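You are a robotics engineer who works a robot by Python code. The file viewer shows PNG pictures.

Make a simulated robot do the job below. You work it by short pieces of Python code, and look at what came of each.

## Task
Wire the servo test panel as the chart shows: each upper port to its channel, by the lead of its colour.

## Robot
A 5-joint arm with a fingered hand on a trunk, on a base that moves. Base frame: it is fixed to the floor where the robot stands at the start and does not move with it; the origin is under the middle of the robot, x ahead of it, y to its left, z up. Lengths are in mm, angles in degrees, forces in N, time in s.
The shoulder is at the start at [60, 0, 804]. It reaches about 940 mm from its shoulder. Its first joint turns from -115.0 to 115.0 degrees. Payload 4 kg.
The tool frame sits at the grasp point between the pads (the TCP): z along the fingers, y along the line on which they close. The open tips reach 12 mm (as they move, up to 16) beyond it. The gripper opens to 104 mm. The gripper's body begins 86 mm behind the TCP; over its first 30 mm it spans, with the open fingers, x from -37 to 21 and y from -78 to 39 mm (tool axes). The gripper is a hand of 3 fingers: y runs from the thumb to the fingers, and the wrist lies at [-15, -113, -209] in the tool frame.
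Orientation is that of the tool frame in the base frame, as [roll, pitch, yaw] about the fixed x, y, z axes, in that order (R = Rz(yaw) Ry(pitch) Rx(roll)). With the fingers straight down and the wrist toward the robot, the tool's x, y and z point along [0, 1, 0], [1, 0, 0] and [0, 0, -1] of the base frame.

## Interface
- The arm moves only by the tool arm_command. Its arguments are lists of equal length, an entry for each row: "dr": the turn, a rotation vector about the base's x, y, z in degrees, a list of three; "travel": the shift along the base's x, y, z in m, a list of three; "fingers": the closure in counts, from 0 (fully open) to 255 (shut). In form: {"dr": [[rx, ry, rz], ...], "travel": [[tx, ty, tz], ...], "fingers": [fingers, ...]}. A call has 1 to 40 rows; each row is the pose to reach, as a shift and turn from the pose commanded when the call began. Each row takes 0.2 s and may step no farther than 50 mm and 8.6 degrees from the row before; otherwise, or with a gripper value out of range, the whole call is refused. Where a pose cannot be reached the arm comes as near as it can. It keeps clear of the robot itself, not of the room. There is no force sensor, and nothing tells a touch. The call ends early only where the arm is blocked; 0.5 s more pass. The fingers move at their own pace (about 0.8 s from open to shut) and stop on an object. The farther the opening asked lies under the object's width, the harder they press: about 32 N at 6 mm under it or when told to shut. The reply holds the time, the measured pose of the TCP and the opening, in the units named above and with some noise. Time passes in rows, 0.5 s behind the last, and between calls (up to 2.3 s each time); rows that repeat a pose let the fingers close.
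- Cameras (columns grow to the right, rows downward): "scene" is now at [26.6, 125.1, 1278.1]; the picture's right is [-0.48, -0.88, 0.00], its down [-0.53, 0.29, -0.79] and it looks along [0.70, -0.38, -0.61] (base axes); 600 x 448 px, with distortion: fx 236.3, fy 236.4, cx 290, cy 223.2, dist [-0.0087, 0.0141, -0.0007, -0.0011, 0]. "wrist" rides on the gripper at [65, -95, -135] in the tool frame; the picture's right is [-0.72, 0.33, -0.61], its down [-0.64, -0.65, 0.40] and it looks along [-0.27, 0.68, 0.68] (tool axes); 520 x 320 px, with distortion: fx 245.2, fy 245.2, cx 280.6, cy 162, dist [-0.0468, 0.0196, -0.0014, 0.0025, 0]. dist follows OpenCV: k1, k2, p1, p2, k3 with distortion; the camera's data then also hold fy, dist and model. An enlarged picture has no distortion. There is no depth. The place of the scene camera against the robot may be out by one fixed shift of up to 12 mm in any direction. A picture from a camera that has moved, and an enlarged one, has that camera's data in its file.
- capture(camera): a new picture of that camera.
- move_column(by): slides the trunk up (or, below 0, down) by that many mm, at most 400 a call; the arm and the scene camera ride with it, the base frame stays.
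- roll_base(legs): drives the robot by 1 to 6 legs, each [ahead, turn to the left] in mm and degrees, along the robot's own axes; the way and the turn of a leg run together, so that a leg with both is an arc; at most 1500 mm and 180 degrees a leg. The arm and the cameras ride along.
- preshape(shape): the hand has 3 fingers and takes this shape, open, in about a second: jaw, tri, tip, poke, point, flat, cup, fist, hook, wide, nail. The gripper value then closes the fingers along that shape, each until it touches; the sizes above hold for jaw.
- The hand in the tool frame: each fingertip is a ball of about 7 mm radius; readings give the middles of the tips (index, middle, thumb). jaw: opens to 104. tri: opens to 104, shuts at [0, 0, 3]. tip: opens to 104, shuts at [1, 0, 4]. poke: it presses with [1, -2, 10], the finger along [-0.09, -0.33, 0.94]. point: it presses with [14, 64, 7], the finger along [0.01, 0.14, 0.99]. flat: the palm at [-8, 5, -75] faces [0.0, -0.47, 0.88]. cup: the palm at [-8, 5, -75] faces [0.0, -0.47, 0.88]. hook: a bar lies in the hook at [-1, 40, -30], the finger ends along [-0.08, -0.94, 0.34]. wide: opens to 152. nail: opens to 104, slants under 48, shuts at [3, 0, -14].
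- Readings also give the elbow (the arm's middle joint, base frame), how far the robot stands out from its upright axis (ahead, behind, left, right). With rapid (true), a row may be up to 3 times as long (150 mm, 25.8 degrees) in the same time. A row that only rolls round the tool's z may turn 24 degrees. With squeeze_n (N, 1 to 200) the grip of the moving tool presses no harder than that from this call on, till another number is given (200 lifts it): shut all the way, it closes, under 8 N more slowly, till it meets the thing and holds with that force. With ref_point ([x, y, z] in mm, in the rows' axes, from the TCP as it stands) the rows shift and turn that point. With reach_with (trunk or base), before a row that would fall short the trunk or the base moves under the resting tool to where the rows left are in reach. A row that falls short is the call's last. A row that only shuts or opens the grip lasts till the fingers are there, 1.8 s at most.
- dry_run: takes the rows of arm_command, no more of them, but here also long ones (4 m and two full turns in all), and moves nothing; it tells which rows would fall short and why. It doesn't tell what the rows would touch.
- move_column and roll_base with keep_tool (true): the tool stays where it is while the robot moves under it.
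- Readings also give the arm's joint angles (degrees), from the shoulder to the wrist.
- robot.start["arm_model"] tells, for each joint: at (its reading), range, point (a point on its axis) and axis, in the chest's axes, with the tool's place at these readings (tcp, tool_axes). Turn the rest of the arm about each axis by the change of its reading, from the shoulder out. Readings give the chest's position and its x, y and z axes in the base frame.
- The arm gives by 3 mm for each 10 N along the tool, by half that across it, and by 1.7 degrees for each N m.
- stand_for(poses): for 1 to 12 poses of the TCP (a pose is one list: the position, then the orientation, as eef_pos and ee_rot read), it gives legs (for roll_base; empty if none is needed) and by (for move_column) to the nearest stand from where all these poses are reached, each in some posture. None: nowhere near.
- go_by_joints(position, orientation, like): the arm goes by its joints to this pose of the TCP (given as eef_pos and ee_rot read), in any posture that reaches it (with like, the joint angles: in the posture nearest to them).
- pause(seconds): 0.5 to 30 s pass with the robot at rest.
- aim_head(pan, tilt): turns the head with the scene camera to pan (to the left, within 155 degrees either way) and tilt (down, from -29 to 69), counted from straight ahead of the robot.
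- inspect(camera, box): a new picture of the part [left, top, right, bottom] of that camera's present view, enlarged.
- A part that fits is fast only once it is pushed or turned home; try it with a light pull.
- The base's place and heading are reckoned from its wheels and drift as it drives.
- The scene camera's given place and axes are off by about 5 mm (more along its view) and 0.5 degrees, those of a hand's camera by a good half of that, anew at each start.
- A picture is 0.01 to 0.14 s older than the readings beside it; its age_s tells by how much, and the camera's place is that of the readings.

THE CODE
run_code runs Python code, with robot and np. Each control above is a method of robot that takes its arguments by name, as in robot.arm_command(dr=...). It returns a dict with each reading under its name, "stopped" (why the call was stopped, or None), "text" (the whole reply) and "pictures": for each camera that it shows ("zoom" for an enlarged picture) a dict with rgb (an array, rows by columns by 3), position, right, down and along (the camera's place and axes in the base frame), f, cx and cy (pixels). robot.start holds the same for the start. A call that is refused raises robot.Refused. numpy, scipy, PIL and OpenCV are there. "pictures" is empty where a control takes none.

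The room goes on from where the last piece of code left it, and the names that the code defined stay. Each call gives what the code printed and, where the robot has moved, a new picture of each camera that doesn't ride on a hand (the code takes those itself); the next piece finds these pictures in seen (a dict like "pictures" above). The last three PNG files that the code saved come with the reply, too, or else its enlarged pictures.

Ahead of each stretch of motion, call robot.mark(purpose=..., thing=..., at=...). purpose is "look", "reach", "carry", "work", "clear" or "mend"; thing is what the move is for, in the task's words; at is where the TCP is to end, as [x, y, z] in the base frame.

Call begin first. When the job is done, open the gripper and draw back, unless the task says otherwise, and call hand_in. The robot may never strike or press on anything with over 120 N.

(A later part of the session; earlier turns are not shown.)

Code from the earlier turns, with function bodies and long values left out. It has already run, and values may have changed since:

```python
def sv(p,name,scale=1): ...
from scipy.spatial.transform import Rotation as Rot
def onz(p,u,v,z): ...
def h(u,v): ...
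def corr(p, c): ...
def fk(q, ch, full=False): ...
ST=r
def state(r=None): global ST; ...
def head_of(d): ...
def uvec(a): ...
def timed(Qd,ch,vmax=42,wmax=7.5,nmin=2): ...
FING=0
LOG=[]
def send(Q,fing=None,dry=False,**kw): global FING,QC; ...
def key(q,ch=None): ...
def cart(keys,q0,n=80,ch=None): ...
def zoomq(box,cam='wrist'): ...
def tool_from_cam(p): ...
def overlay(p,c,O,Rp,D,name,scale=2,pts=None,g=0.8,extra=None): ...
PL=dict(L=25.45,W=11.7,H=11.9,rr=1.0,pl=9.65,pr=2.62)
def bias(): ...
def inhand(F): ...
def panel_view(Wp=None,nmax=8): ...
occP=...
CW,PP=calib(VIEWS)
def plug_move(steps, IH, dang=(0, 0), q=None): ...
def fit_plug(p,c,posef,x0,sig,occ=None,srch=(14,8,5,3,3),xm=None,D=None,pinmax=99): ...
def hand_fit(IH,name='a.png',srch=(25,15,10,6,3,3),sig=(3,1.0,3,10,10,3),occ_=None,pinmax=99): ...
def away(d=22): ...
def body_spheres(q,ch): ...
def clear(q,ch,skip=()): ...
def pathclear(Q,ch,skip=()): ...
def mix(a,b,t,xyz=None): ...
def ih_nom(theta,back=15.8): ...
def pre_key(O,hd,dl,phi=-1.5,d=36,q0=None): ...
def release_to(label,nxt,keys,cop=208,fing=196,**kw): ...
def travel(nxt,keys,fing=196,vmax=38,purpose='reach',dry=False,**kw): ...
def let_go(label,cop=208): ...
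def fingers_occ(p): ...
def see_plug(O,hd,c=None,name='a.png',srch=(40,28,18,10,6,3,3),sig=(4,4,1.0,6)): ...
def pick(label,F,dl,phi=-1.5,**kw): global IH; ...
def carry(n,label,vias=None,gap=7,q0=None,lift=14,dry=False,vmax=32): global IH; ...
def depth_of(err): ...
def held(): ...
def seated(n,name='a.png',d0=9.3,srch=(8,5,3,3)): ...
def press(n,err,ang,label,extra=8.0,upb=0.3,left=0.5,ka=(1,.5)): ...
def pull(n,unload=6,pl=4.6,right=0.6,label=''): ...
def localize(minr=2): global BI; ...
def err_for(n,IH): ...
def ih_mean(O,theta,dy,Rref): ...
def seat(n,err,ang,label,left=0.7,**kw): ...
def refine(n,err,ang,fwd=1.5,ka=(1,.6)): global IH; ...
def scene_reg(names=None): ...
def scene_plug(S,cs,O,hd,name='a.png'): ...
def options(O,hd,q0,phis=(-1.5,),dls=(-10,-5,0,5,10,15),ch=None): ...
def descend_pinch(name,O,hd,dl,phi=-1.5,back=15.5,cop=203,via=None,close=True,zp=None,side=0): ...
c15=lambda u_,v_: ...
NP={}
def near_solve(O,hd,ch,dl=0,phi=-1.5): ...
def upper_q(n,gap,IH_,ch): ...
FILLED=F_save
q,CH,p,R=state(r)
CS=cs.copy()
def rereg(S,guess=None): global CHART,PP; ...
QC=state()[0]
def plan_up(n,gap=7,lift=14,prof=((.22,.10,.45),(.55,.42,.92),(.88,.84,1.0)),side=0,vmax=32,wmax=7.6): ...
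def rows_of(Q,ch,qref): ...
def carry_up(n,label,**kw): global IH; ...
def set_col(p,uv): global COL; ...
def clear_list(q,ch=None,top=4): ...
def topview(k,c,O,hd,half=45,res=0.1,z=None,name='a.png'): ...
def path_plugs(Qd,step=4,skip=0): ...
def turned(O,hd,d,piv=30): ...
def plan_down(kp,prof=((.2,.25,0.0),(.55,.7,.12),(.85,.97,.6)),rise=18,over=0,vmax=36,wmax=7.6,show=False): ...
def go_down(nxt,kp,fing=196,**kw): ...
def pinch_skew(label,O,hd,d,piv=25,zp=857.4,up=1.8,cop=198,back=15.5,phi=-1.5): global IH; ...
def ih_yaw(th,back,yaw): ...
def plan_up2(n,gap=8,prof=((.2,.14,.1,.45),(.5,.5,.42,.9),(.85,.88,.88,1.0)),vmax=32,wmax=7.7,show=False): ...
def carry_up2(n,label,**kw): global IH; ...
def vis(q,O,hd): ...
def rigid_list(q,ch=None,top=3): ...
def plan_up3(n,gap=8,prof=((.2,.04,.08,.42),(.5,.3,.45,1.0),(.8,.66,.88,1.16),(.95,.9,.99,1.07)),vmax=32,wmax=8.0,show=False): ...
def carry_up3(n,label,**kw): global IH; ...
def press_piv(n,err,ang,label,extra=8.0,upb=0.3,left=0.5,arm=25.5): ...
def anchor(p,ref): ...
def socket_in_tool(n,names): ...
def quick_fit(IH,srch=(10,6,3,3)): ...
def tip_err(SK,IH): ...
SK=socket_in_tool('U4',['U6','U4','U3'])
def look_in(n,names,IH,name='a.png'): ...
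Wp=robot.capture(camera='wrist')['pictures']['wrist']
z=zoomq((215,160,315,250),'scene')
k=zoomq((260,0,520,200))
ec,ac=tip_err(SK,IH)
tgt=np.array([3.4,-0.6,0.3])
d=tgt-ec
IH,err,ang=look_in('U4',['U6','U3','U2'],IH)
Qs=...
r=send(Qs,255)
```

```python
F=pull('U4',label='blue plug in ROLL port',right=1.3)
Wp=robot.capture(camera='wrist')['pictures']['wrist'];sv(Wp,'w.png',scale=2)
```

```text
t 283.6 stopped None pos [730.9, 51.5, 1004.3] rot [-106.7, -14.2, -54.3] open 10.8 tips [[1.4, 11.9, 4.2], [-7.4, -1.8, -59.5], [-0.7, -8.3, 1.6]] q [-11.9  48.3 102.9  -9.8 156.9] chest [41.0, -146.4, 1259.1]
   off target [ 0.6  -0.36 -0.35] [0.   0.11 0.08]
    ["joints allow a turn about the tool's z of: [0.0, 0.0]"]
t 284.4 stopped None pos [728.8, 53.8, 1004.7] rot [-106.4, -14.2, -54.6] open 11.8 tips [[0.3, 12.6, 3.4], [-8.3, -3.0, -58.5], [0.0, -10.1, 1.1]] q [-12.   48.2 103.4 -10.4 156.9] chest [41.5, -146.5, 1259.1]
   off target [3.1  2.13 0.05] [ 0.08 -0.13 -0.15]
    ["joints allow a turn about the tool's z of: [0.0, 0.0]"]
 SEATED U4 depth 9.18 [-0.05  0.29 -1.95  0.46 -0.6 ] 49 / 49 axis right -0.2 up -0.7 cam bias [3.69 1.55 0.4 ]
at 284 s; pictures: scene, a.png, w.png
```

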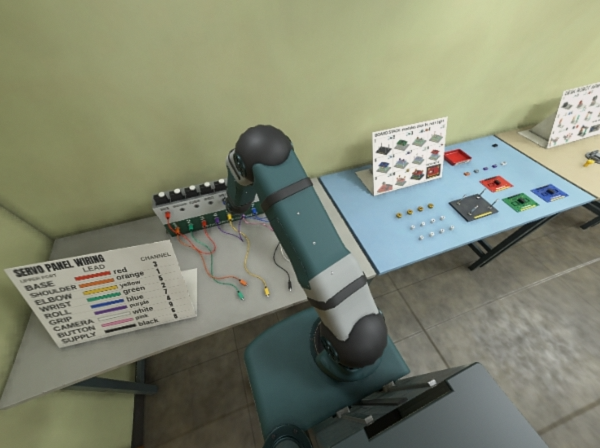

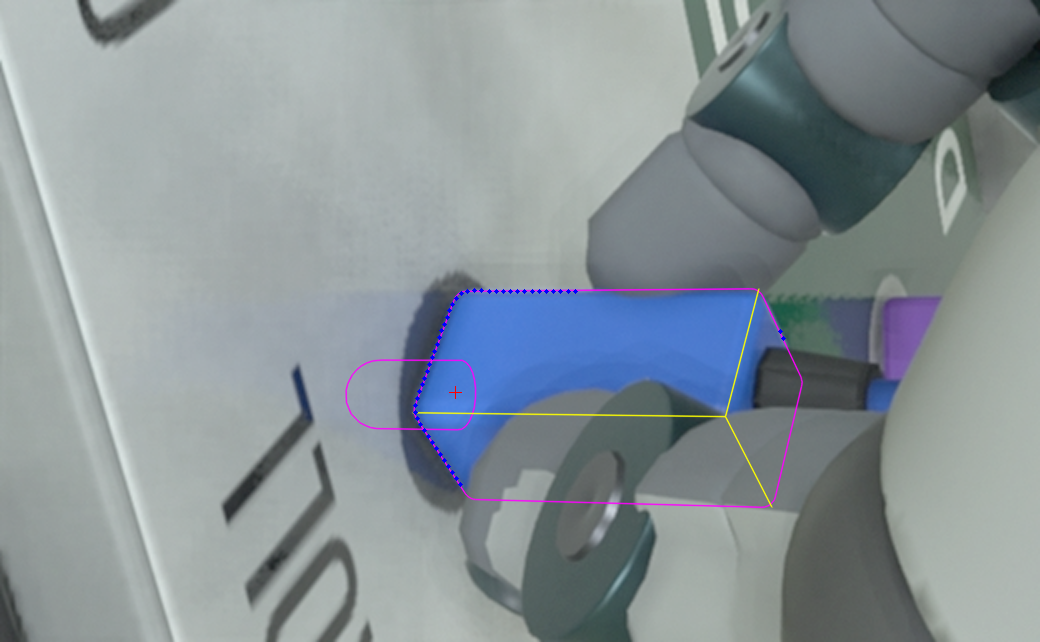

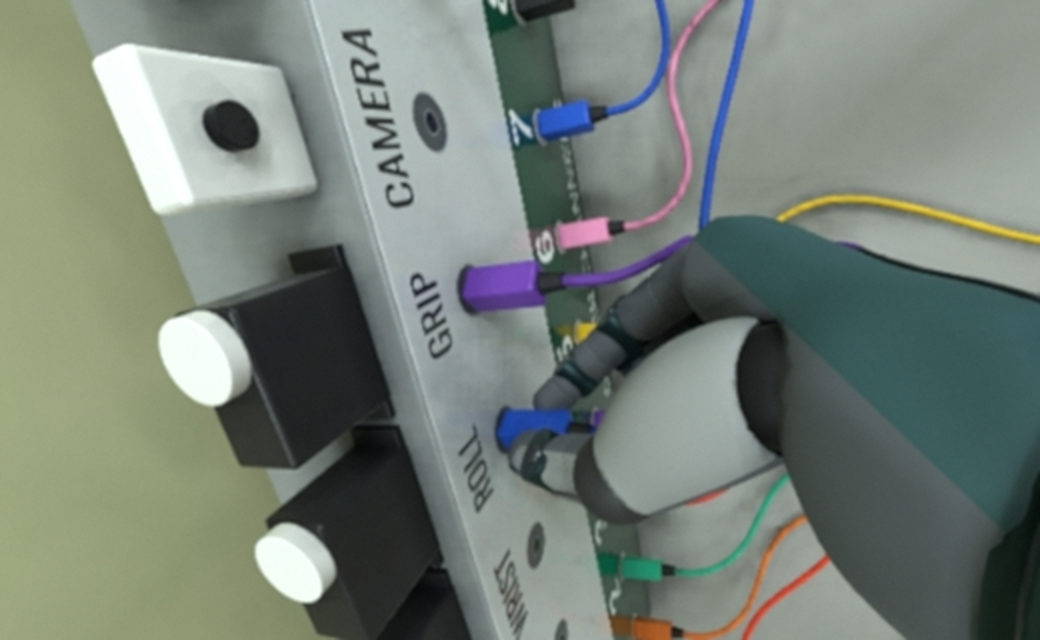

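```python
FILLED.add('U4');COL=None
def plan_down2(kp,d0=20,lift=(-4,-2,30),prof=((.25,.27,0.0),(.58,.72,.15),(.86,.98,.62)),over=10,vmax=36,wmax=8.0,show=False):
    k1=away(d0);k2=mix(k1,kp,.03,k1[:3]+lift);d=kp[:3]-k2[:3]
    keys=[key(QC),k1,k2]+[mix(k2,kp,t,k2[:3]+d*[a_,a_,b_]+[-over*np.sin(np.pi*t),0,8*(1-b_)]) for t,a_,b_ in prof]+[kp]
    Qd=cart(keys,QC,300);Q=timed(Qd,CH,vmax=vmax,wmax=wmax)
    # finer rows over the first stretch, so that no corner is cut beside the plug
    i1=int(np.argmin([np.linalg.norm(key(q)[:3]-k1[:3]) for q in Qd[:60]]));i2=int(np.argmin([np.linalg.norm(key(q)[:3]-k2[:3]) for q in Qd[:80]]))
    Qr=timed(Qd[i2:],CH,vmax=vmax,wmax=wmax)
    Q=np.vstack([Qd[[i1//2,i1,(i1+i2)//2,i2]],Qr[1:]]) 
    pcl=pathclear(Qd[::3],CH);print(len(Q),'rows',pcl,'later',path_plugs(Qd,skip=i2))
    if show:
        for q in list(Q[:5])+list(Q[5::3]):
            p,R,pts=fk(q,CH,True);print(q,p.round(),pts[3].round(),clear(q,CH)['panel'],clear_list(q,top=2))
    return Qd,Q,pcl
O,hd=NP['white'];O=O+[6,3,-1.3]
Ow,hw=turned(O,hd,17,25);q,th=near_solve(Ow,hw,CH,0);print(th,q)
kp=pre_key(Ow,hw,0,q0=q,d=48)
Qd,Q,pcl=plan_down2(kp,show=True)
dr,tr=rows_of(Q,CH,QC);Rs=[Rot.from_rotvec(v,degrees=True) for v in dr];print(max((b*a.inv()).magnitude()*57.3 for a,b in zip(Rs,Rs[1:])),np.linalg.norm(np.diff(tr,axis=0),axis=1).max())
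```

```text
48.36866258219741 [  16.13   77.39   79.55   82.11 -119.37]
38 rows {'chart': (192.7, 'wrist'), 'panel': (12.0, 'tipT'), 'table': (43.0, 'tipT'), 'plugs': (-5.0, 'tipI')} later (23.4, 'pip', 'U5', 17)
[-11.71  46.49 106.53 -11.76 156.93] [ 715.   45. 1007.] [ 545.   -7. 1167.] (23.0, 'tipT') [(-0.1, 'prox', 'U5'), (1.8, 'prox', 'U5')]
[-11.57  45.37 108.11 -12.22 156.92] [ 709.   42. 1011.] [ 539.  -10. 1170.] (28.9, 'tipT') [(2.0, 'prox', 'U5'), (4.9, 'pip', 'U5')]
[-11.37  42.97 108.68  -9.48 154.34] [ 707.   41. 1025.] [ 540.  -11. 1188.] (31.0, 'tipT') [(12.0, 'pip', 'U5'), (13.4, 'tipI', 'U4')]
[-10.99  40.46 108.41  -4.75 148.81] [ 706.   40. 1040.] [ 545.  -13. 1209.] (33.7, 'tipT') [(23.4, 'pip', 'U5'), (25.9, 'tipI', 'U4')]
[-10.26  39.18 108.14  -0.39 140.78] [ 700.   35. 1043.] [ 549.  -18. 1220.] (40.3, 'tipI') [(29.8, 'pip', 'U5'), (30.2, 'midI', 'U5')]
[ -9.31  37.84 108.18   3.79 132.58] [ 691.   27. 1045.] [ 551.  -25. 1231.] (48.7, 'tipI') [(35.1, 'dip', 'U5'), (36.0, 'midI', 'U5')]
[ -5.68  34.26 108.41  16.05 107.24] [ 659.   -5. 1049.] [ 558.  -54. 1259.] (81.4, 'tipI') [(48.1, 'tipI', 'U5'), (59.3, 'dip', 'U5')]
[ -1.74  32.75 106.91  28.12  81.44] [ 623.  -41. 1050.] [ 569.  -85. 1278.] (109.8, 'mcp') [(79.8, 'tipI', 'U5'), (81.3, 'pip', 'U7')]
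[  2.17  33.48 104.43  38.97  55.53] [ 586.  -79. 1048.] [ 583. -117. 1283.] (119.8, 'mcp') [(88.4, 'pip', 'U7'), (91.2, 'prox', 'U7')]
[  6.31  35.83 102.41  47.83  29.38] [ 545. -120. 1041.] [ 592. -152. 1273.] (131.3, 'palm') [(103.9, 'prox', 'U7'), (105.1, 'mcp', 'U7')]
[  9.87  39.65 100.12  55.29   3.8 ] [ 508. -158. 1031.] [ 601. -183. 1250.] (145.7, 'palm') [(114.8, 'mcp', 'U7'), (120.1, 'palm', 'U7')]
[ 12.44  44.38  97.57  61.77 -20.84] [ 479. -189. 1019.] [ 607. -207. 1219.] (159.1, 'wrist') [(124.0, 'palm', 'U7'), (133.2, 'mcp', 'U7')]
[ 15.26  49.89  95.79  66.71 -45.5 ] [ 450. -219.  997.] [ 606. -232. 1177.] (145.9, 'fore') [(142.3, 'palm', 'U7'), (156.0, 'palm', 'U7')]
[ 17.22  56.22  92.76  71.79 -69.39] [ 430. -241.  971.] [ 606. -250. 1132.] (132.9, 'fore') [(159.2, 'wrist', 'U7'), (164.0, 'wrist', 'U7')]
[ 17.35  63.21  87.32  78.18 -91.98] [ 425. -249.  943.] [ 614. -253. 1088.] (116.9, 'fore') [(142.2, 'wrist', 'U7'), (143.7, 'fore', 'U7')]
[  17.51   71.22   80.08   85.16 -114.03] [ 424. -252.  909.] [ 624. -257. 1040.] (102.4, 'fore') [(121.4, 'fore', 'U7'), (126.4, 'wrist', 'U7')]
7.951413144526873 0.01974597086319571
at 284 s; pictures: none, as the robot has not moved
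```

```python
let_go('blue plug in ROLL port')
robot.mark(purpose='reach',thing='white lead, loose plug',at=kp[:3].round().tolist())
r=send(Q,[FING]*4+[196]*(len(Q)-4))
Wp=robot.capture(camera='wrist')['pictures']['wrist'];sv(Wp,'w.png',scale=2)
z=zoomq((190,150,340,290),'scene');sv(z,'c.png',scale=2)
```

```text
t 285.5 stopped None pos [726.2, 52.5, 1006.3] rot [-106.4, -14.2, -54.4] open 17.3 tips [[0.0, 17.6, 5.2], [-8.9, -3.5, -44.6], [0.6, -17.4, 3.3]] q [-12.   48.  103.6 -10.4 156.9] chest [40.9, -146.4, 1259.1]
   off target [0.5  0.83 1.65] [ 0.08 -0.13  0.05]
    ["joints allow a turn about the tool's z of: [0.0, 0.0]"]
t 293.6 stopped None pos [425.3, -251.3, 898.8] rot [177.5, -47.7, -144.2] open 21.0 tips [[0.3, 18.2, 3.1], [-8.5, -3.7, -46.4], [0.0, -19.6, 2.7]] q [  17.5   73.7   77.7   87.3 -119.9] chest [40.9, -146.5, 1259.1]
   off target [ 1.45  1.19 -0.34] [0.11 0.16 0.13]
    ["joints allow a turn about the tool's z of: [0.0, 0.0]"]
at 294 s; pictures: scene, w.png, c.png
```

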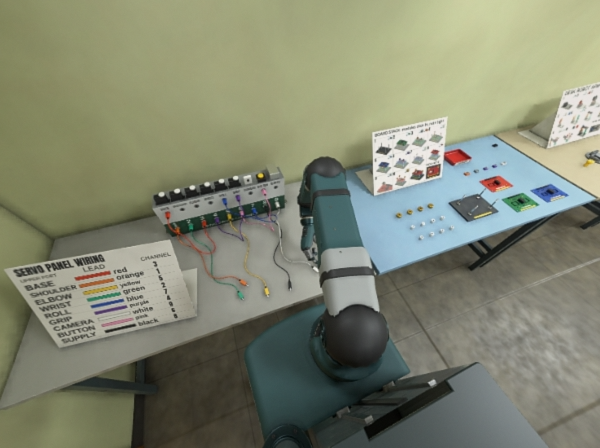

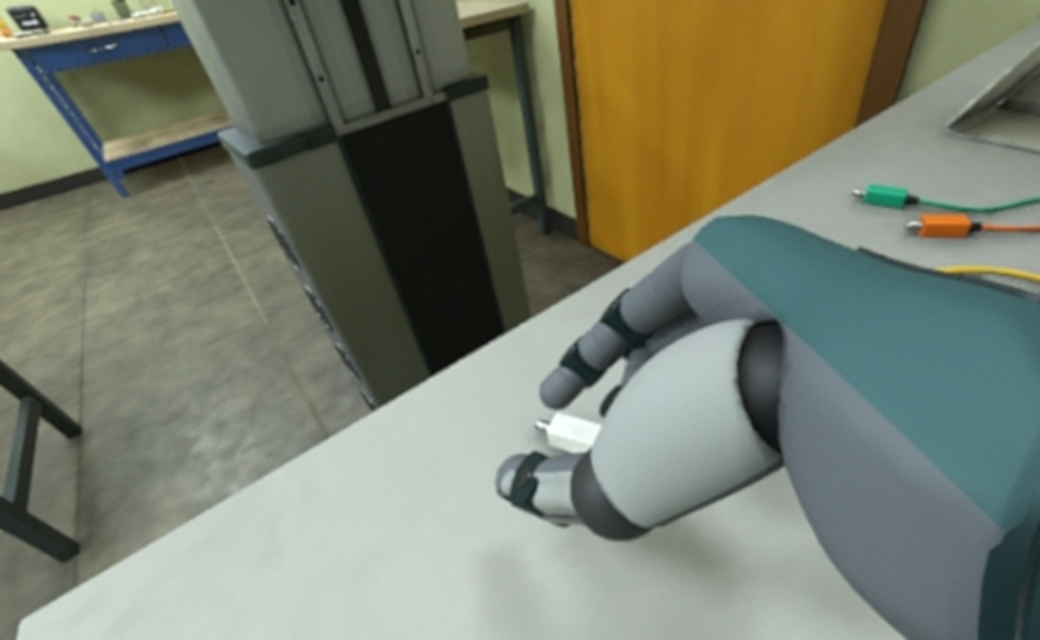

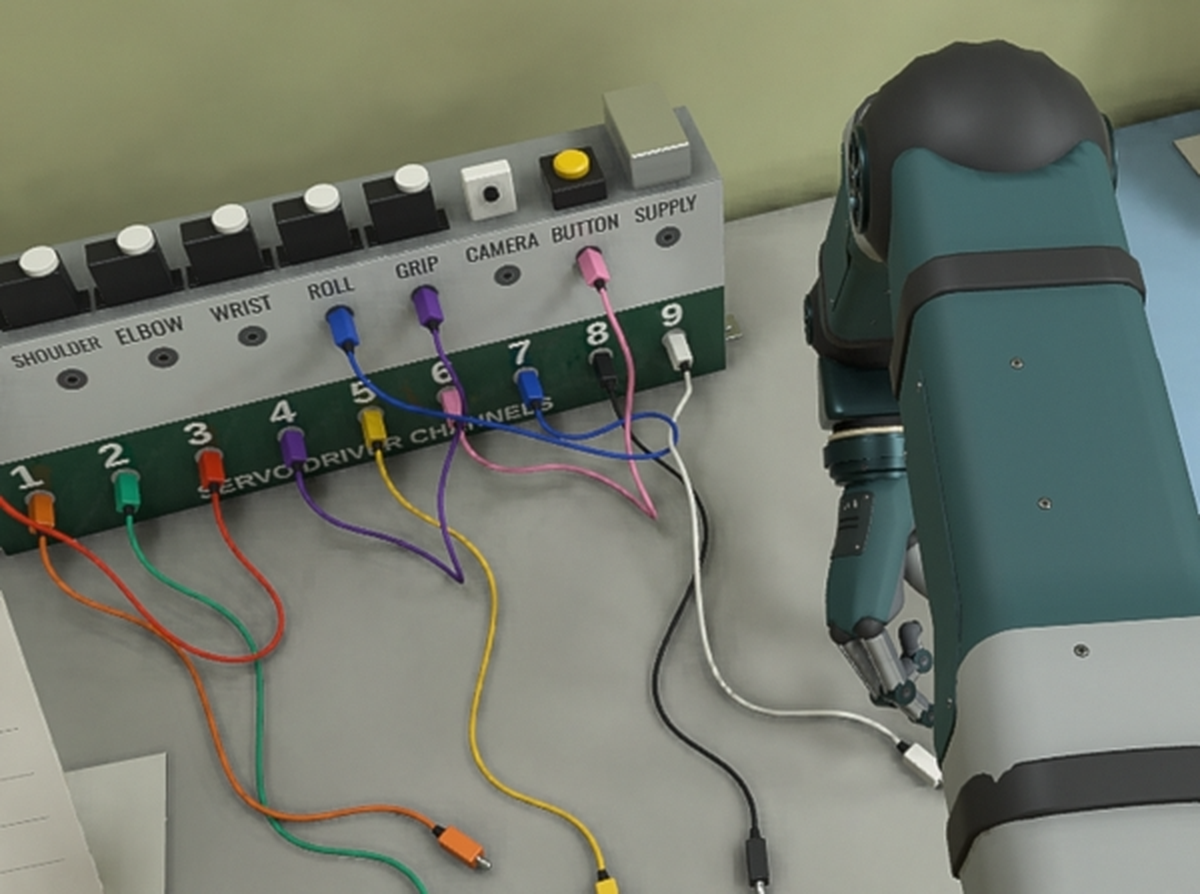

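```python
c=localize();pc=corr(Wp,c)
Pt=onz(pc,*h(535,424),855.4);zc=corr(z,CS);Pb=onz(zc,*h(901,744),855.4);print(Pt,Pb,head_of(Pt-Pb),np.linalg.norm(Pt-Pb))
hd=head_of(Pt-Pb);O=Pt-9.65*uvec(hd)
F=see_plug(O,hd,srch=(25,15,10,6,3,3))
for i in range(2): F=see_plug(F['O'],F['x'][3],srch=(10,6,3,3))
options(F['O'],F['x'][3],QC,dls=(-2,0,2,4,6,8,10,12))
```

```text
no rings; BI [0.68 1.21 0.45]
[ 385.68 -238.54  855.4 ] [ 425.43 -219.12  855.4 ] -153.9640545477247 44.24205059820733
 no rings; BI [0.83 0.98 0.4 ]
 plug [ 394.51 -234.15  855.87 -151.42] [0.5  0.24 0.67 0.21] 72 / 80 moved [0.15 0.15]
 no rings; BI [0.9  0.86 0.37]
 plug [ 394.51 -234.26  855.8  -151.4 ] [0.5  0.24 0.67 0.22] 70 / 79 moved [ 0.   -0.11]
 no rings; BI [0.94 0.8  0.36]
 plug [ 394.64 -234.35  855.87 -151.43] [0.5  0.24 0.67 0.22] 72 / 80 moved [ 0.13 -0.1 ]
 phi -1.5 -2:- 0:- 2:71 4:62 6:56 8:51 10:46 12:42
at 294 s; pictures: a.png
```

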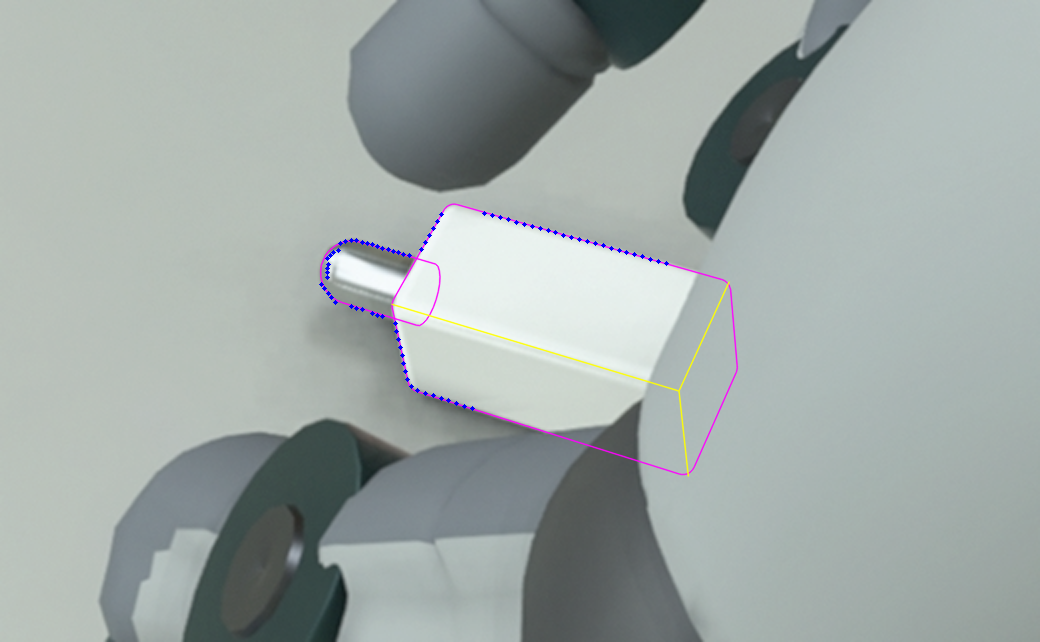

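```python
F2=pinch_skew('white lead, loose plug',F['O'],F['x'][3],9.5,piv=18,zp=856.9,up=0.3,cop=201,back=16.3)
F2=hand_fit(ih_yaw(47,16,-6),srch=(25,15,10,6,3,3),sig=(3,2,2,3,3,8));IH=inhand(F2)
Qd,Q,pcl=plan_up3('U6',prof=((.2,.08,.12,.42),(.5,.38,.5,1.0),(.8,.7,.9,1.16),(.95,.91,1.0,1.08)),show=True)
```

```text
theta 47.4 {'chart': (381.3, 'palm'), 'panel': (100.4, 'fore'), 'table': (3.3, 'tipT'), 'plugs': (104.8, 'fore')} (82.2, 'fore', 'U7', 48)
t 296.9 stopped None pos [410.9, -224.3, 860.7] rot [177.6, -47.6, -140.1] open 12.2 tips [[1.5, 11.0, 3.0], [-9.2, -3.6, -57.0], [1.8, -12.0, 1.9]] q [  13.3   77.7   78.2   82.6 -120.1] chest [40.6, -146.5, 1259.2]
   off target [0.4  1.54 2.56] [-0.04  0.25  0.06]
    ["joints allow a turn about the tool's z of: [0.0, 0.0]"]
 fit d [-0.83  1.07  2.41  0.05 -0.27 -6.65] sd [0.24 0.39 0.54 0.98 0.61 0.43] 70 / 82 | in hand O [10.52  0.66 14.66] axis [0.68 0.12 0.73] theta 47.1 tips [[-13.4, -12.0, 1.3], [-16.6, 10.8, 2.3]]
held True
 fit d [-0.67  1.15  2.44  0.12  0.17 -0.69] sd [0.27 0.36 0.54 0.93 0.62 0.43] 71 / 81 | in hand O [10.52  0.64 14.63] axis [0.68 0.12 0.73] theta 47.2 tips [[-13.4, -12.0, 1.3], [-16.6, 10.8, 2.2]]
34 rows {'chart': (288.2, 'fore'), 'panel': (27.6, 'tipI'), 'table': (-1.7, 'tipT'), 'plugs': (11.6, 'pip')} (1.3, 'pip', 'U7', 196) [ -0.47  45.85 110.69 -17.3  121.53]
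[  13.46   76.19   79.63   82.55 -120.18] [ 411. -226.  868.] [ 612. -217.  996.] (380.1, 'palm') (104.6, 'fore') [(82.5, 'fore', 'U7')]
[  12.08   68.52   86.43   75.72 -101.39] [ 419. -219.  900.] [ 609. -204. 1043.] (366.2, 'palm') (106.6, 'fore') [(87.1, 'fore', 'U7')]
[ 11.21  63.45  90.64  67.23 -78.62] [ 431. -209.  912.] [ 605. -196. 1075.] (362.6, 'palm') (113.6, 'fore') [(100.9, 'fore', 'U7')]
[ 10.38  56.88  94.6   60.48 -55.78] [ 451. -195.  937.] [ 604. -188. 1119.] (363.6, 'palm') (121.3, 'fore') [(114.5, 'wrist', 'U7')]
[  9.09  49.93  97.11  55.38 -32.53] [ 481. -174.  968.] [ 606. -177. 1172.] (331.1, 'cam') (138.1, 'fore') [(96.7, 'palm', 'U7')]
[ 7.8  43.92 99.27 49.67 -9.22] [ 515. -152.  995.] [ 604. -165. 1216.] (306.0, 'cam') (132.6, 'palm') [(84.7, 'palm', 'U7')]
[  6.63  39.15 103.    41.18  14.05] [ 546. -130. 1008.] [ 590. -154. 1242.] (295.6, 'cam') (120.3, 'palm') [(79.1, 'mcp', 'U7')]
[  4.88  35.14 107.86  30.57  37.81] [ 576. -106. 1018.] [ 569. -140. 1254.] (295.0, 'cam') (116.1, 'mcp') [(75.3, 'pip', 'U7')]
[  2.97  33.21 112.38  18.21  61.67] [ 608.  -84. 1024.] [ 547. -125. 1251.] (304.1, 'cam') (111.0, 'mcp') [(64.5, 'pip', 'U7')]
[  1.3   34.73 114.97   4.42  85.26] [ 645.  -68. 1023.] [ 534. -113. 1229.] (300.8, 'palm') (95.8, 'tipI') [(45.5, 'midI', 'U7')]
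[ -0.1   40.42 113.93  -9.79 108.56] [ 687.  -59. 1013.] [ 533. -102. 1190.] (292.4, 'wrist') (53.9, 'tipI') [(17.8, 'pip', 'U7')]
[ -0.47  45.85 110.69 -17.3  121.53] [ 717.  -59. 1000.] [ 542.  -98. 1158.] (287.5, 'fore') (25.0, 'tipI') [(-2.7, 'prox', 'U7')]
[ -0.47  45.85 110.69 -17.3  121.53] [ 717.  -59. 1000.] [ 542.  -98. 1158.] (287.5, 'fore') (25.0, 'tipI') [(-2.7, 'prox', 'U7')]
at 297 s; pictures: scene, a.png
```

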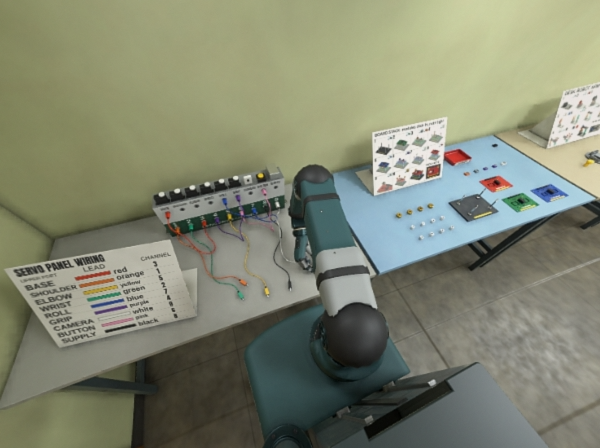

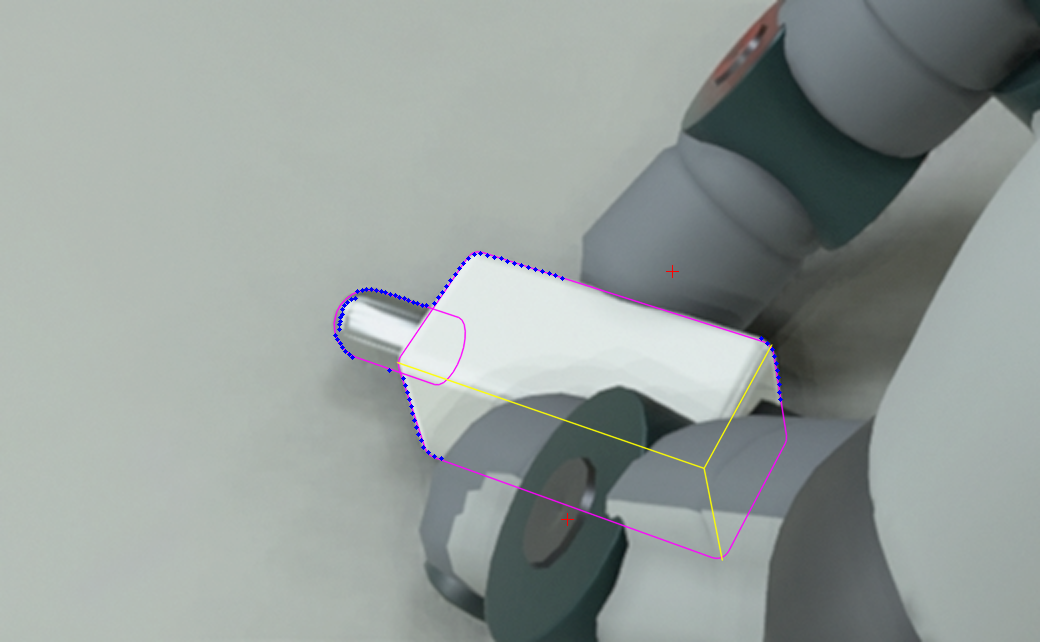

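```python
IH=ih_mean(IH[0]+[-.3,-1.0,.3],48,0.02,IH[1])
F,err,ang=carry_up3('U6','white plug to CAMERA port',gap=9,prof=((.2,.08,.12,.42),(.5,.38,.5,1.0),(.8,.7,.9,1.16),(.95,.91,1.0,1.08)))
```

```text
35 rows {'chart': (287.2, 'fore'), 'panel': (29.7, 'tipI'), 'table': (-1.7, 'tipT'), 'plugs': (16.8, 'pip')} (5.6, 'prox', 'U7', 196) [ -0.81  45.07 109.61 -12.03 127.47]
t 304.6 stopped None pos [714.6, -57.7, 1001.0] rot [-118.1, -29.1, -37.7] open 9.9 tips [[1.0, 10.4, 4.0], [-8.8, -1.7, -59.6], [1.8, -12.0, 1.9]] q [ -0.8  45.1 109.8 -12.5 127.3] chest [40.9, -146.5, 1259.1]
   off target [-0.88  0.56  0.29] [-0.2  -0.25  0.22]
    ["joints allow a turn about the tool's z of: [0.0, 0.0]"]
 fit d [ 0.78 -0.02 -0.8   1.81 -1.07 -3.59] sd [0.23 0.35 0.49 1.   0.45 0.37] 87 / 90 | in hand O [10.32  0.61 15.83] axis [0.68 0.08 0.73] theta 47.0 tips [[-14.1, -11.0, 1.6], [-17.0, 11.3, 2.9]]
 rings ['U6', 'U8'] shift [-0.19 -1.4   0.16  0.01  0.   -0.02] 
 TIP along -8.38 right 0.46 up -1.57 | axis right 3.0 up -1.9
at 305 s; pictures: scene, a.png, w.png
```

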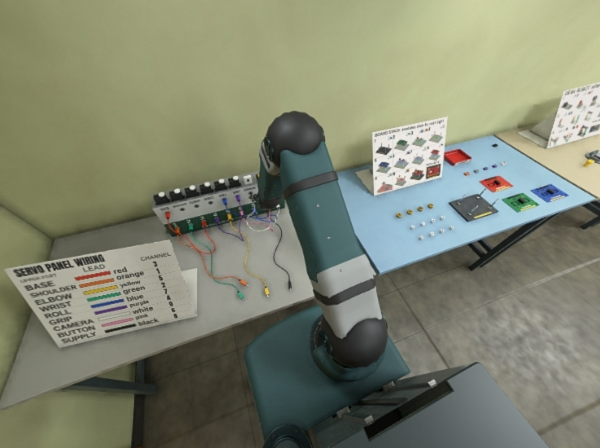

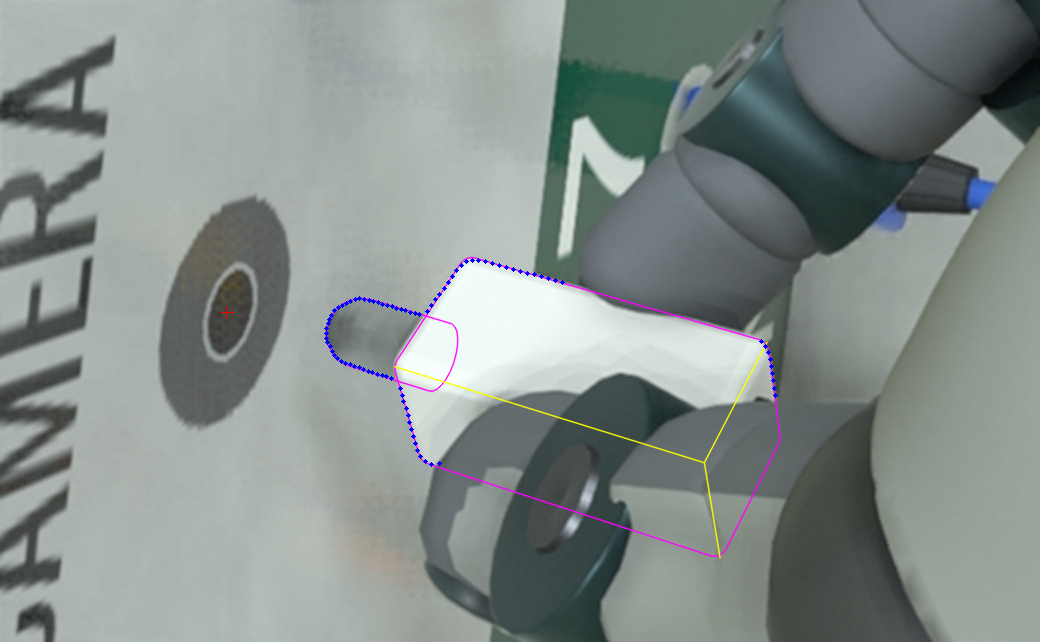

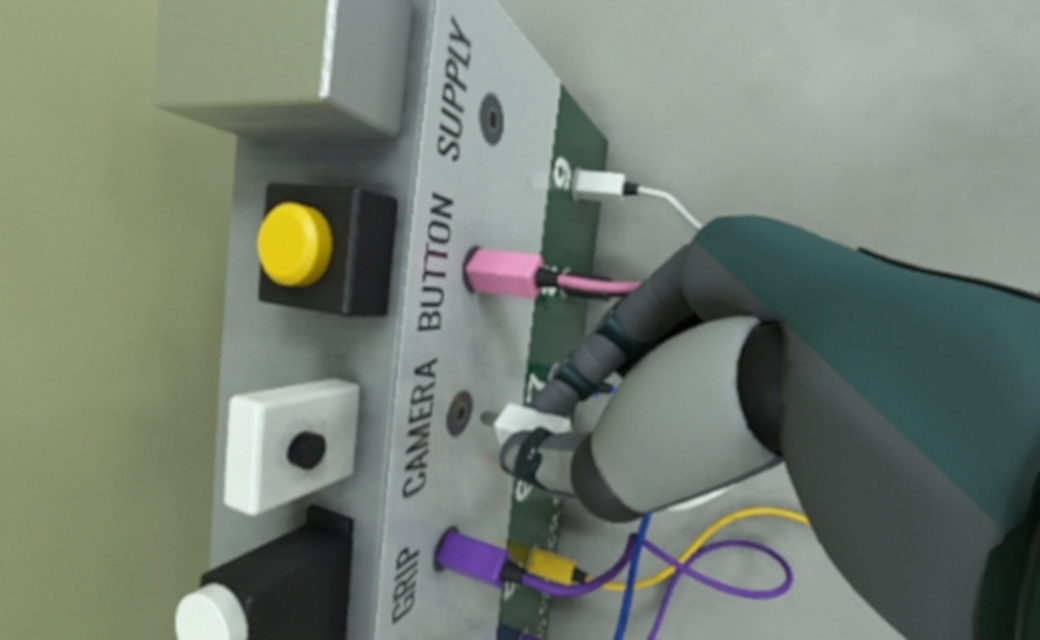

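```python
SK=socket_in_tool('U6',['U6','U8']);F,IH,t0=quick_fit(IH);e2_,a2_=tip_err(SK,IH);print(e2_,a2_,F['inl'],F['n'])
qe=plug_move([(-e2_[0]+9.4+2,-e2_[1],-e2_[2])],IH,dang=(-a2_[0]*.7+.3,-a2_[1]*.7))[0];rl=rigid_list(qe);print(rl)
if np.abs(e2_-err).max()<0.9 and rl[0][0]>1:
    em=(e2_*2+err)/3;F=seat('U6',em,a2_,'white plug into CAMERA port',ka=(.7,.7))
```

```text
rings ['U6', 'U8'] [-0.19 -1.4   0.16  0.01  0.   -0.02]
[-8.37  0.43 -1.55] [ 3.06 -2.14] 87 90
[(4.1, 'prox', 'U7'), (4.5, 'pip', 'U7'), (8.6, 'prox', 'U7')]
t 306.7 stopped None pos [733.0, -58.4, 1001.9] rot [-118.7, -30.5, -36.2] open 8.3 tips [[1.0, 10.4, 4.0], [-9.3, -3.2, -59.0], [-3.3, -10.0, 1.5]] q [ -0.4  46.9 105.9 -11.  125. ] chest [38.1, -148.3, 1259.3]
   off target [-8.23 -1.46 -0.01] [ 0.07  0.44 -0.46]
    ["joints allow a turn about the tool's z of: [0.0, 0.0]"]
 SEATED U6 depth 7.95 [ 0.25  0.2  -1.05  1.28  6.54] 31 / 43 axis right -5.1 up 4.2 cam bias [-9.32 -2.24 -0.18]
NOT HOME YET
at 307 s; pictures: scene, b.png
```

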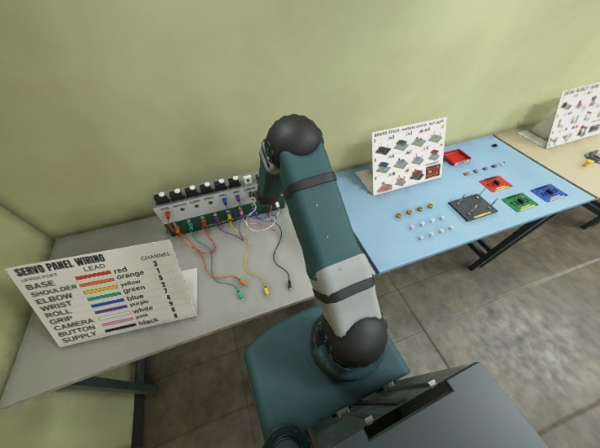

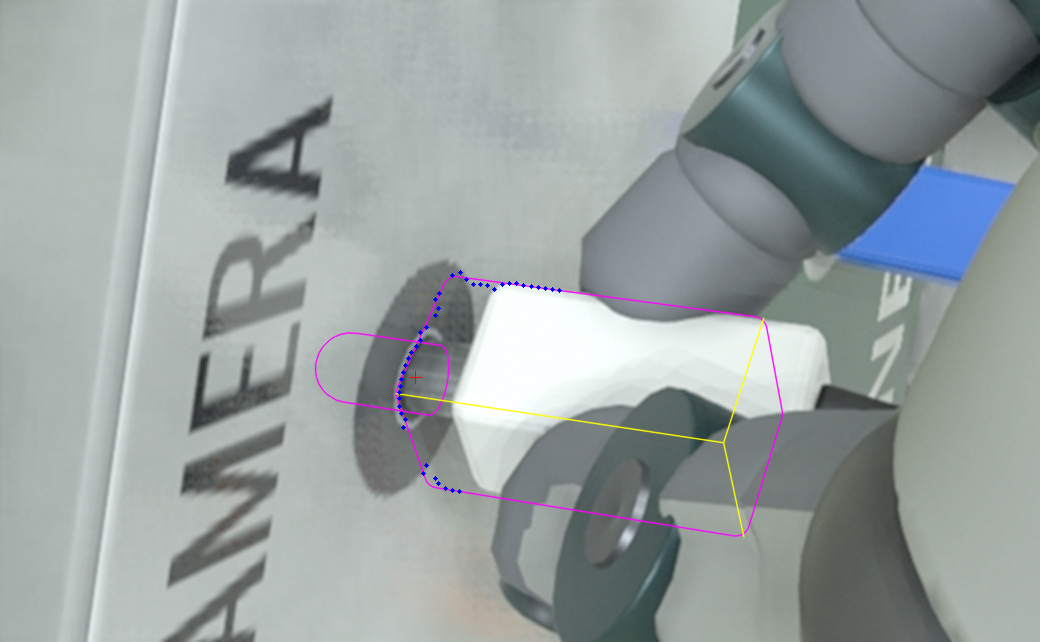

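```python
robot.mark(purpose='mend',thing='white plug in CAMERA port',at=(fk(QC,CH)[0]+[-8,0,0]).round().tolist())
r=send(plug_move([(-3,0.2,0),(-6.5,0.4,0),(-8.3,0.5,0)],IH),255)
print([l for l in r['text'].split('\n') if l.startswith('chest ax')])
def look_in(n,names,IH,name='a.png',tries=((0,0,0),(-3,0,0),(-3,0,6),(-5,0,6),(-3,5,6),(-3,-5,6))):
    SK=socket_in_tool(n,names);k=zoomq((215,175,305,240));pt,Rt=tool_from_cam(k);best=None
    for dx,dth,dyw in tries:
        d=Rot.from_rotvec([0,np.radians(dth),np.radians(dyw)]).as_matrix();g=(IH[0]+IH[1]@((np.eye(3)-d)@[-15,0,0]+[dx,0,0]),IH[1]@d)
        def pose(x):
            Rr=Rot.from_rotvec(np.radians(x[3:])).as_matrix()
            return pt+Rt@(g[0]+g[1]@(x[:3]+(np.eye(3)-Rr)@[-15,0,0])),Rt@g[1]@Rr
        F_=fit_plug(k,CW,pose,np.zeros(6),np.array([2,.8,1,6,5,4.]),occP,srch=(12,8,5,3,2.2),pinmax=0);F_['pic']=k
        if best is None or F_['inl']>best['inl']: best=F_
    I2=inhand(best);err,ang=tip_err(SK,I2);T_=np.array(ST['fingertips'])[[0,2]]
    print(' in socket: tip',err,'axis',ang,best['inl'],best['n'],'fingers in plug frame',np.round((T_-I2[0])@I2[1],1).tolist())
    overlay(k,CW,best['O'],best['R'],PL,name,pts=best['pts'],g=1.3)
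    return I2,err,ang
IH1,err,ang=look_in('U6',['U6','U8'],IH);print('commanded',tip_err(SK,IH1))
```

```text
t 307.6 stopped None pos [731.0, -58.2, 1002.0] rot [-118.6, -30.9, -36.0] open 8.3 tips [[1.0, 10.4, 4.0], [-9.3, -3.2, -59.0], [-2.5, -10.0, 1.7]] q [ -0.5  46.6 106.8 -11.9 124.7] chest [39.5, -147.7, 1260.1]
   off target [-1.96 -0.42  0.09] [-0.1   0.07 -0.21]
    ["joints allow a turn about the tool's z of: [0.0, 0.0]"]
['chest axes: [[0.9959, 0.0909, 0.0008], [-0.0909, 0.9959, 0.0], [-0.0008, -0.0001, 1.0]]']
 rings ['U6', 'U8'] [-0.13  0.35  0.73 -0.   -0.    0.01]
 in socket: tip [3.48 0.36 1.85] axis [-3.24  6.45] 50 50 fingers in plug frame [[-12.2, -10.4, 0.7], [-15.0, 10.2, 1.2]]
commanded (array([ 5.5 , -1.57,  2.43]), array([-3.24,  6.45]))
at 308 s; pictures: scene, a.png
```

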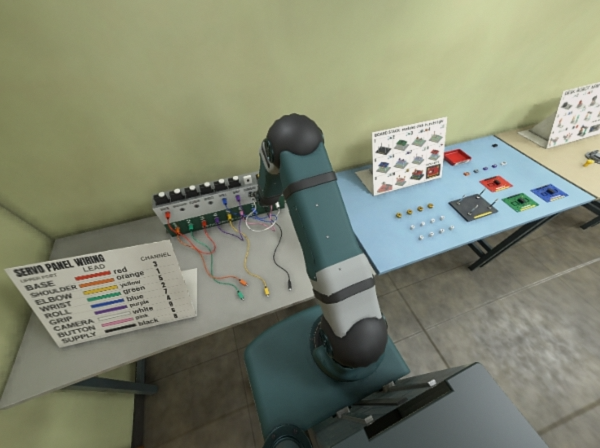

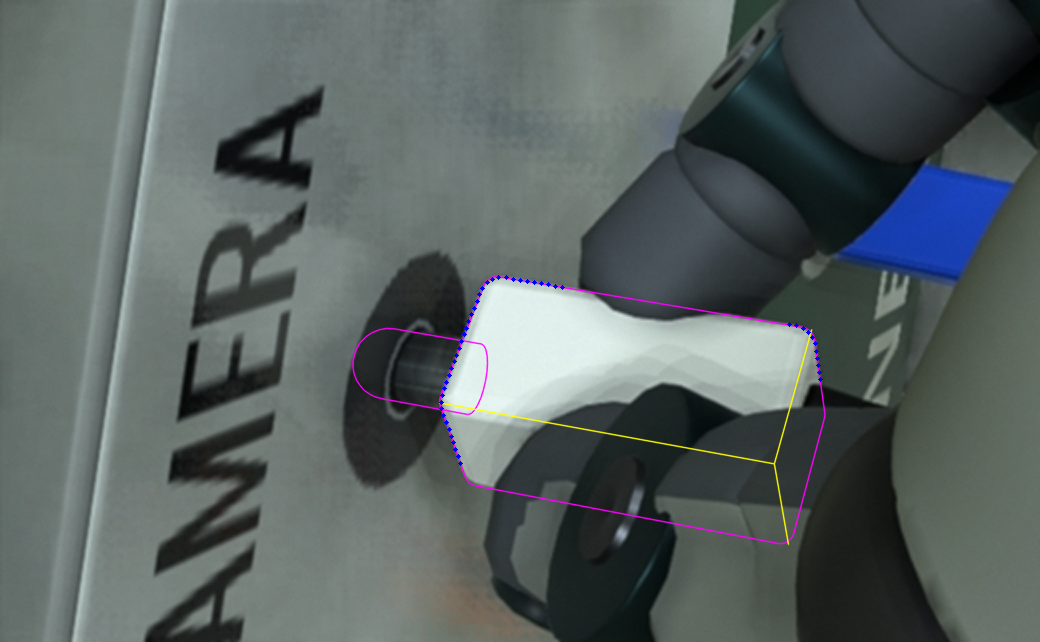

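```python
IH=IH1
r=send(plug_move([(-1.0,0.1,1.2),(-1.6,0.2,2.4),(-1.6,0.2,2.9)],IH),255)
print([l for l in r['text'].split('\n') if l.startswith('chest ax')])
IH1,err,ang=look_in('U6',['U6','U8'],IH,tries=((0,0,0),(0,0,-4),(0,3,-4),(0,-3,-4)));print('commanded',tip_err(SK,IH1))
```

```text
t 308.5 stopped None pos [731.4, -58.4, 1003.1] rot [-118.6, -30.8, -35.9] open 8.3 tips [[1.0, 10.4, 4.0], [-9.3, -3.2, -59.0], [-0.4, -10.3, 2.0]] q [ -0.5  46.1 107.1 -11.7 124.7] chest [39.9, -146.6, 1259.7]
   off target [ 0.03 -0.36 -1.71] [-0.03  0.15 -0.11]
    ["joints allow a turn about the tool's z of: [0.0, 0.0]"]
['chest axes: [[0.9959, 0.0909, 0.0], [-0.0909, 0.9959, 0.0], [0.0, 0.0, 1.0]]']
 rings ['U6', 'U8'] [ 0.27 -0.01  0.81 -0.03 -0.    0.07]
 in socket: tip [3.53 0.42 1.55] axis [-2.93  0.95] 51 51 fingers in plug frame [[-12.1, -10.1, 1.1], [-14.8, 10.5, 2.6]]
commanded (array([ 4.63, -1.33,  2.84]), array([-2.93,  0.95]))
at 309 s; pictures: scene, a.png
```

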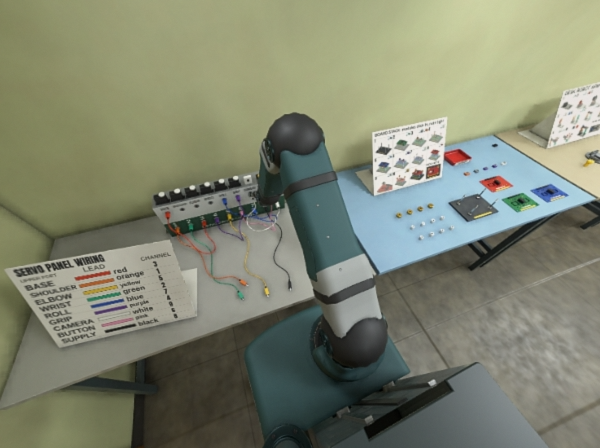

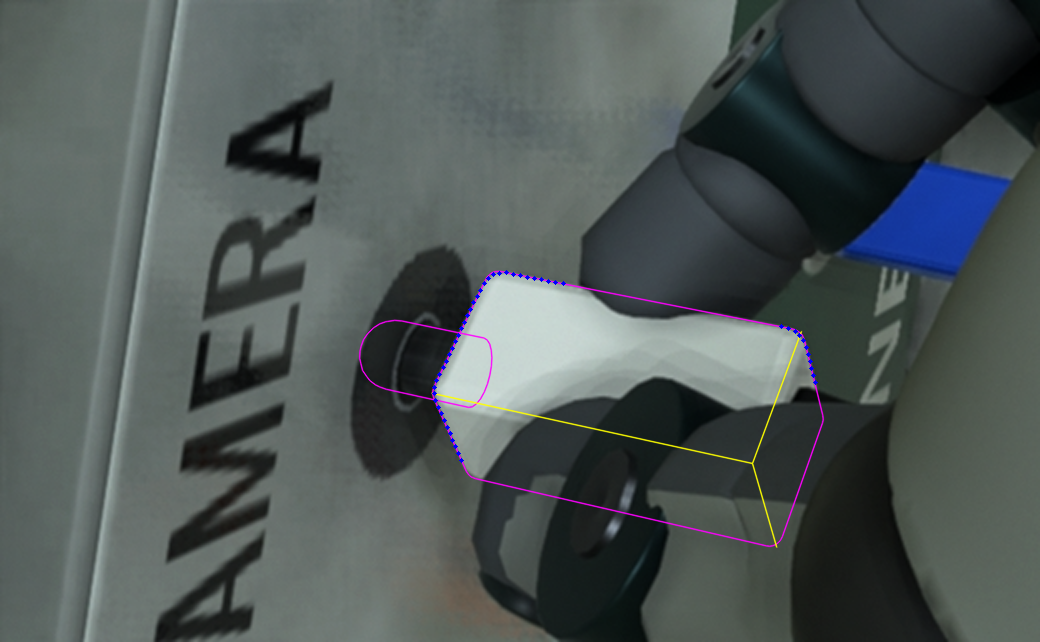

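```python
IH=IH1
robot.mark(purpose='work',thing='white plug into CAMERA port',at=(fk(QC,CH)[0]+[13,0,0]).round().tolist())
Qs=plug_move([(0.5,-0.8,0),(2.5,-1.1,0),(5,-1.2,0),(7.5,-1.2,0),(10,-1.3,0),(12.5,-1.3,0)],IH);print(rigid_list(Qs[-1]))
r=send(Qs,255)
print([l for l in r['text'].split('\n') if l.startswith('chest ax')])
F=seated('U6','b.png');sv(F['pic'],'c.png',scale=2)
```

```text
[(-3.0, 'prox', 'U7'), (-0.4, 'prox', 'U7'), (0.8, 'pip', 'U7')]
t 310.0 stopped None pos [735.0, -57.6, 1004.7] rot [-118.8, -30.5, -35.8] open 8.4 tips [[1.0, 10.4, 4.0], [-9.3, -3.2, -59.0], [-1.7, -10.1, 2.3]] q [ -0.4  47.  105.1 -10.2 124.7] chest [38.6, -147.3, 1258.7]
   off target [-8.81 -1.36 -0.11] [-0.04  0.49 -0.11]
    ["joints allow a turn about the tool's z of: [0.0, 0.0]"]
['chest axes: [[0.9958, 0.0911, 0.0018], [-0.0911, 0.9958, 0.0], [-0.0018, -0.0001, 1.0]]']
 SEATED U6 depth 8.88 [ 0.41  0.35 -0.72  0.36  3.64] 43 / 45 axis right -2.8 up 2.3 cam bias [-6.11 -1.51  0.79]
at 310 s; pictures: scene, b.png, c.png
```

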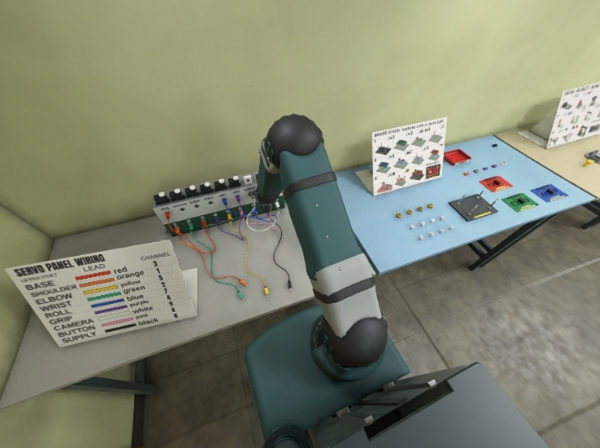

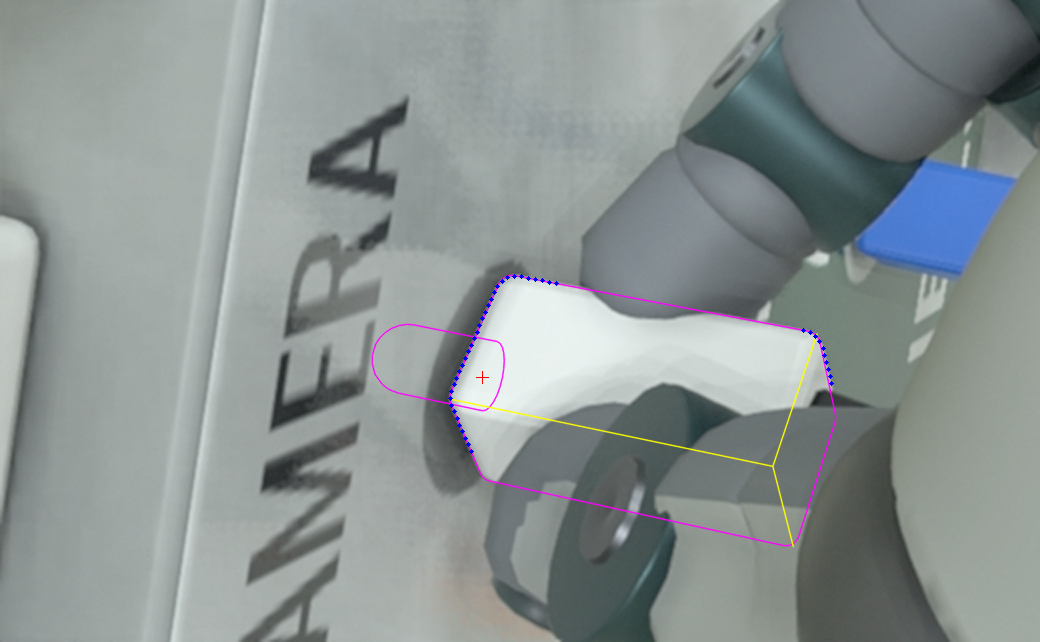

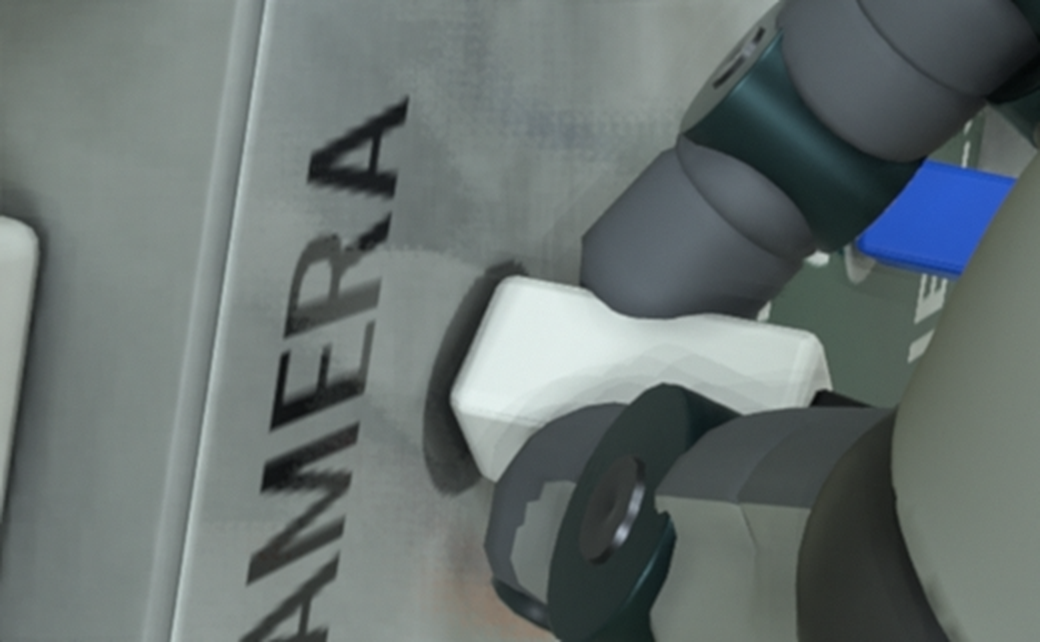

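```python
r=send(plug_move([(0,-0.8,0.6),(0,-1.4,1.1)],IH),255)
F=seated('U6','b.png');print([o[1] for o in panel_view()])
Wp=robot.capture(camera='wrist')['pictures']['wrist'];sv(Wp,'w.png',scale=2)
```

```text
t 310.5 stopped None pos [735.2, -57.3, 1005.0] rot [-119.0, -30.4, -35.6] open 8.4 tips [[1.0, 10.4, 4.0], [-9.3, -3.2, -59.0], [-1.7, -10.1, 2.3]] q [ -0.5  46.9 105.1 -10.  124.8] chest [39.0, -147.5, 1258.6]
   off target [-8.55 -2.45 -0.9 ] [-0.22  0.66 -0.02]
    ["joints allow a turn about the tool's z of: [0.0, 0.0]"]
 SEATED U6 depth 8.93 [ 0.36  0.36 -0.78  0.48  3.24] 42 / 45 axis right -2.6 up 2.0 cam bias [-5.88 -2.58 -0.06]
['U6', 'U8']
at 310 s; pictures: scene, b.png, w.png
```

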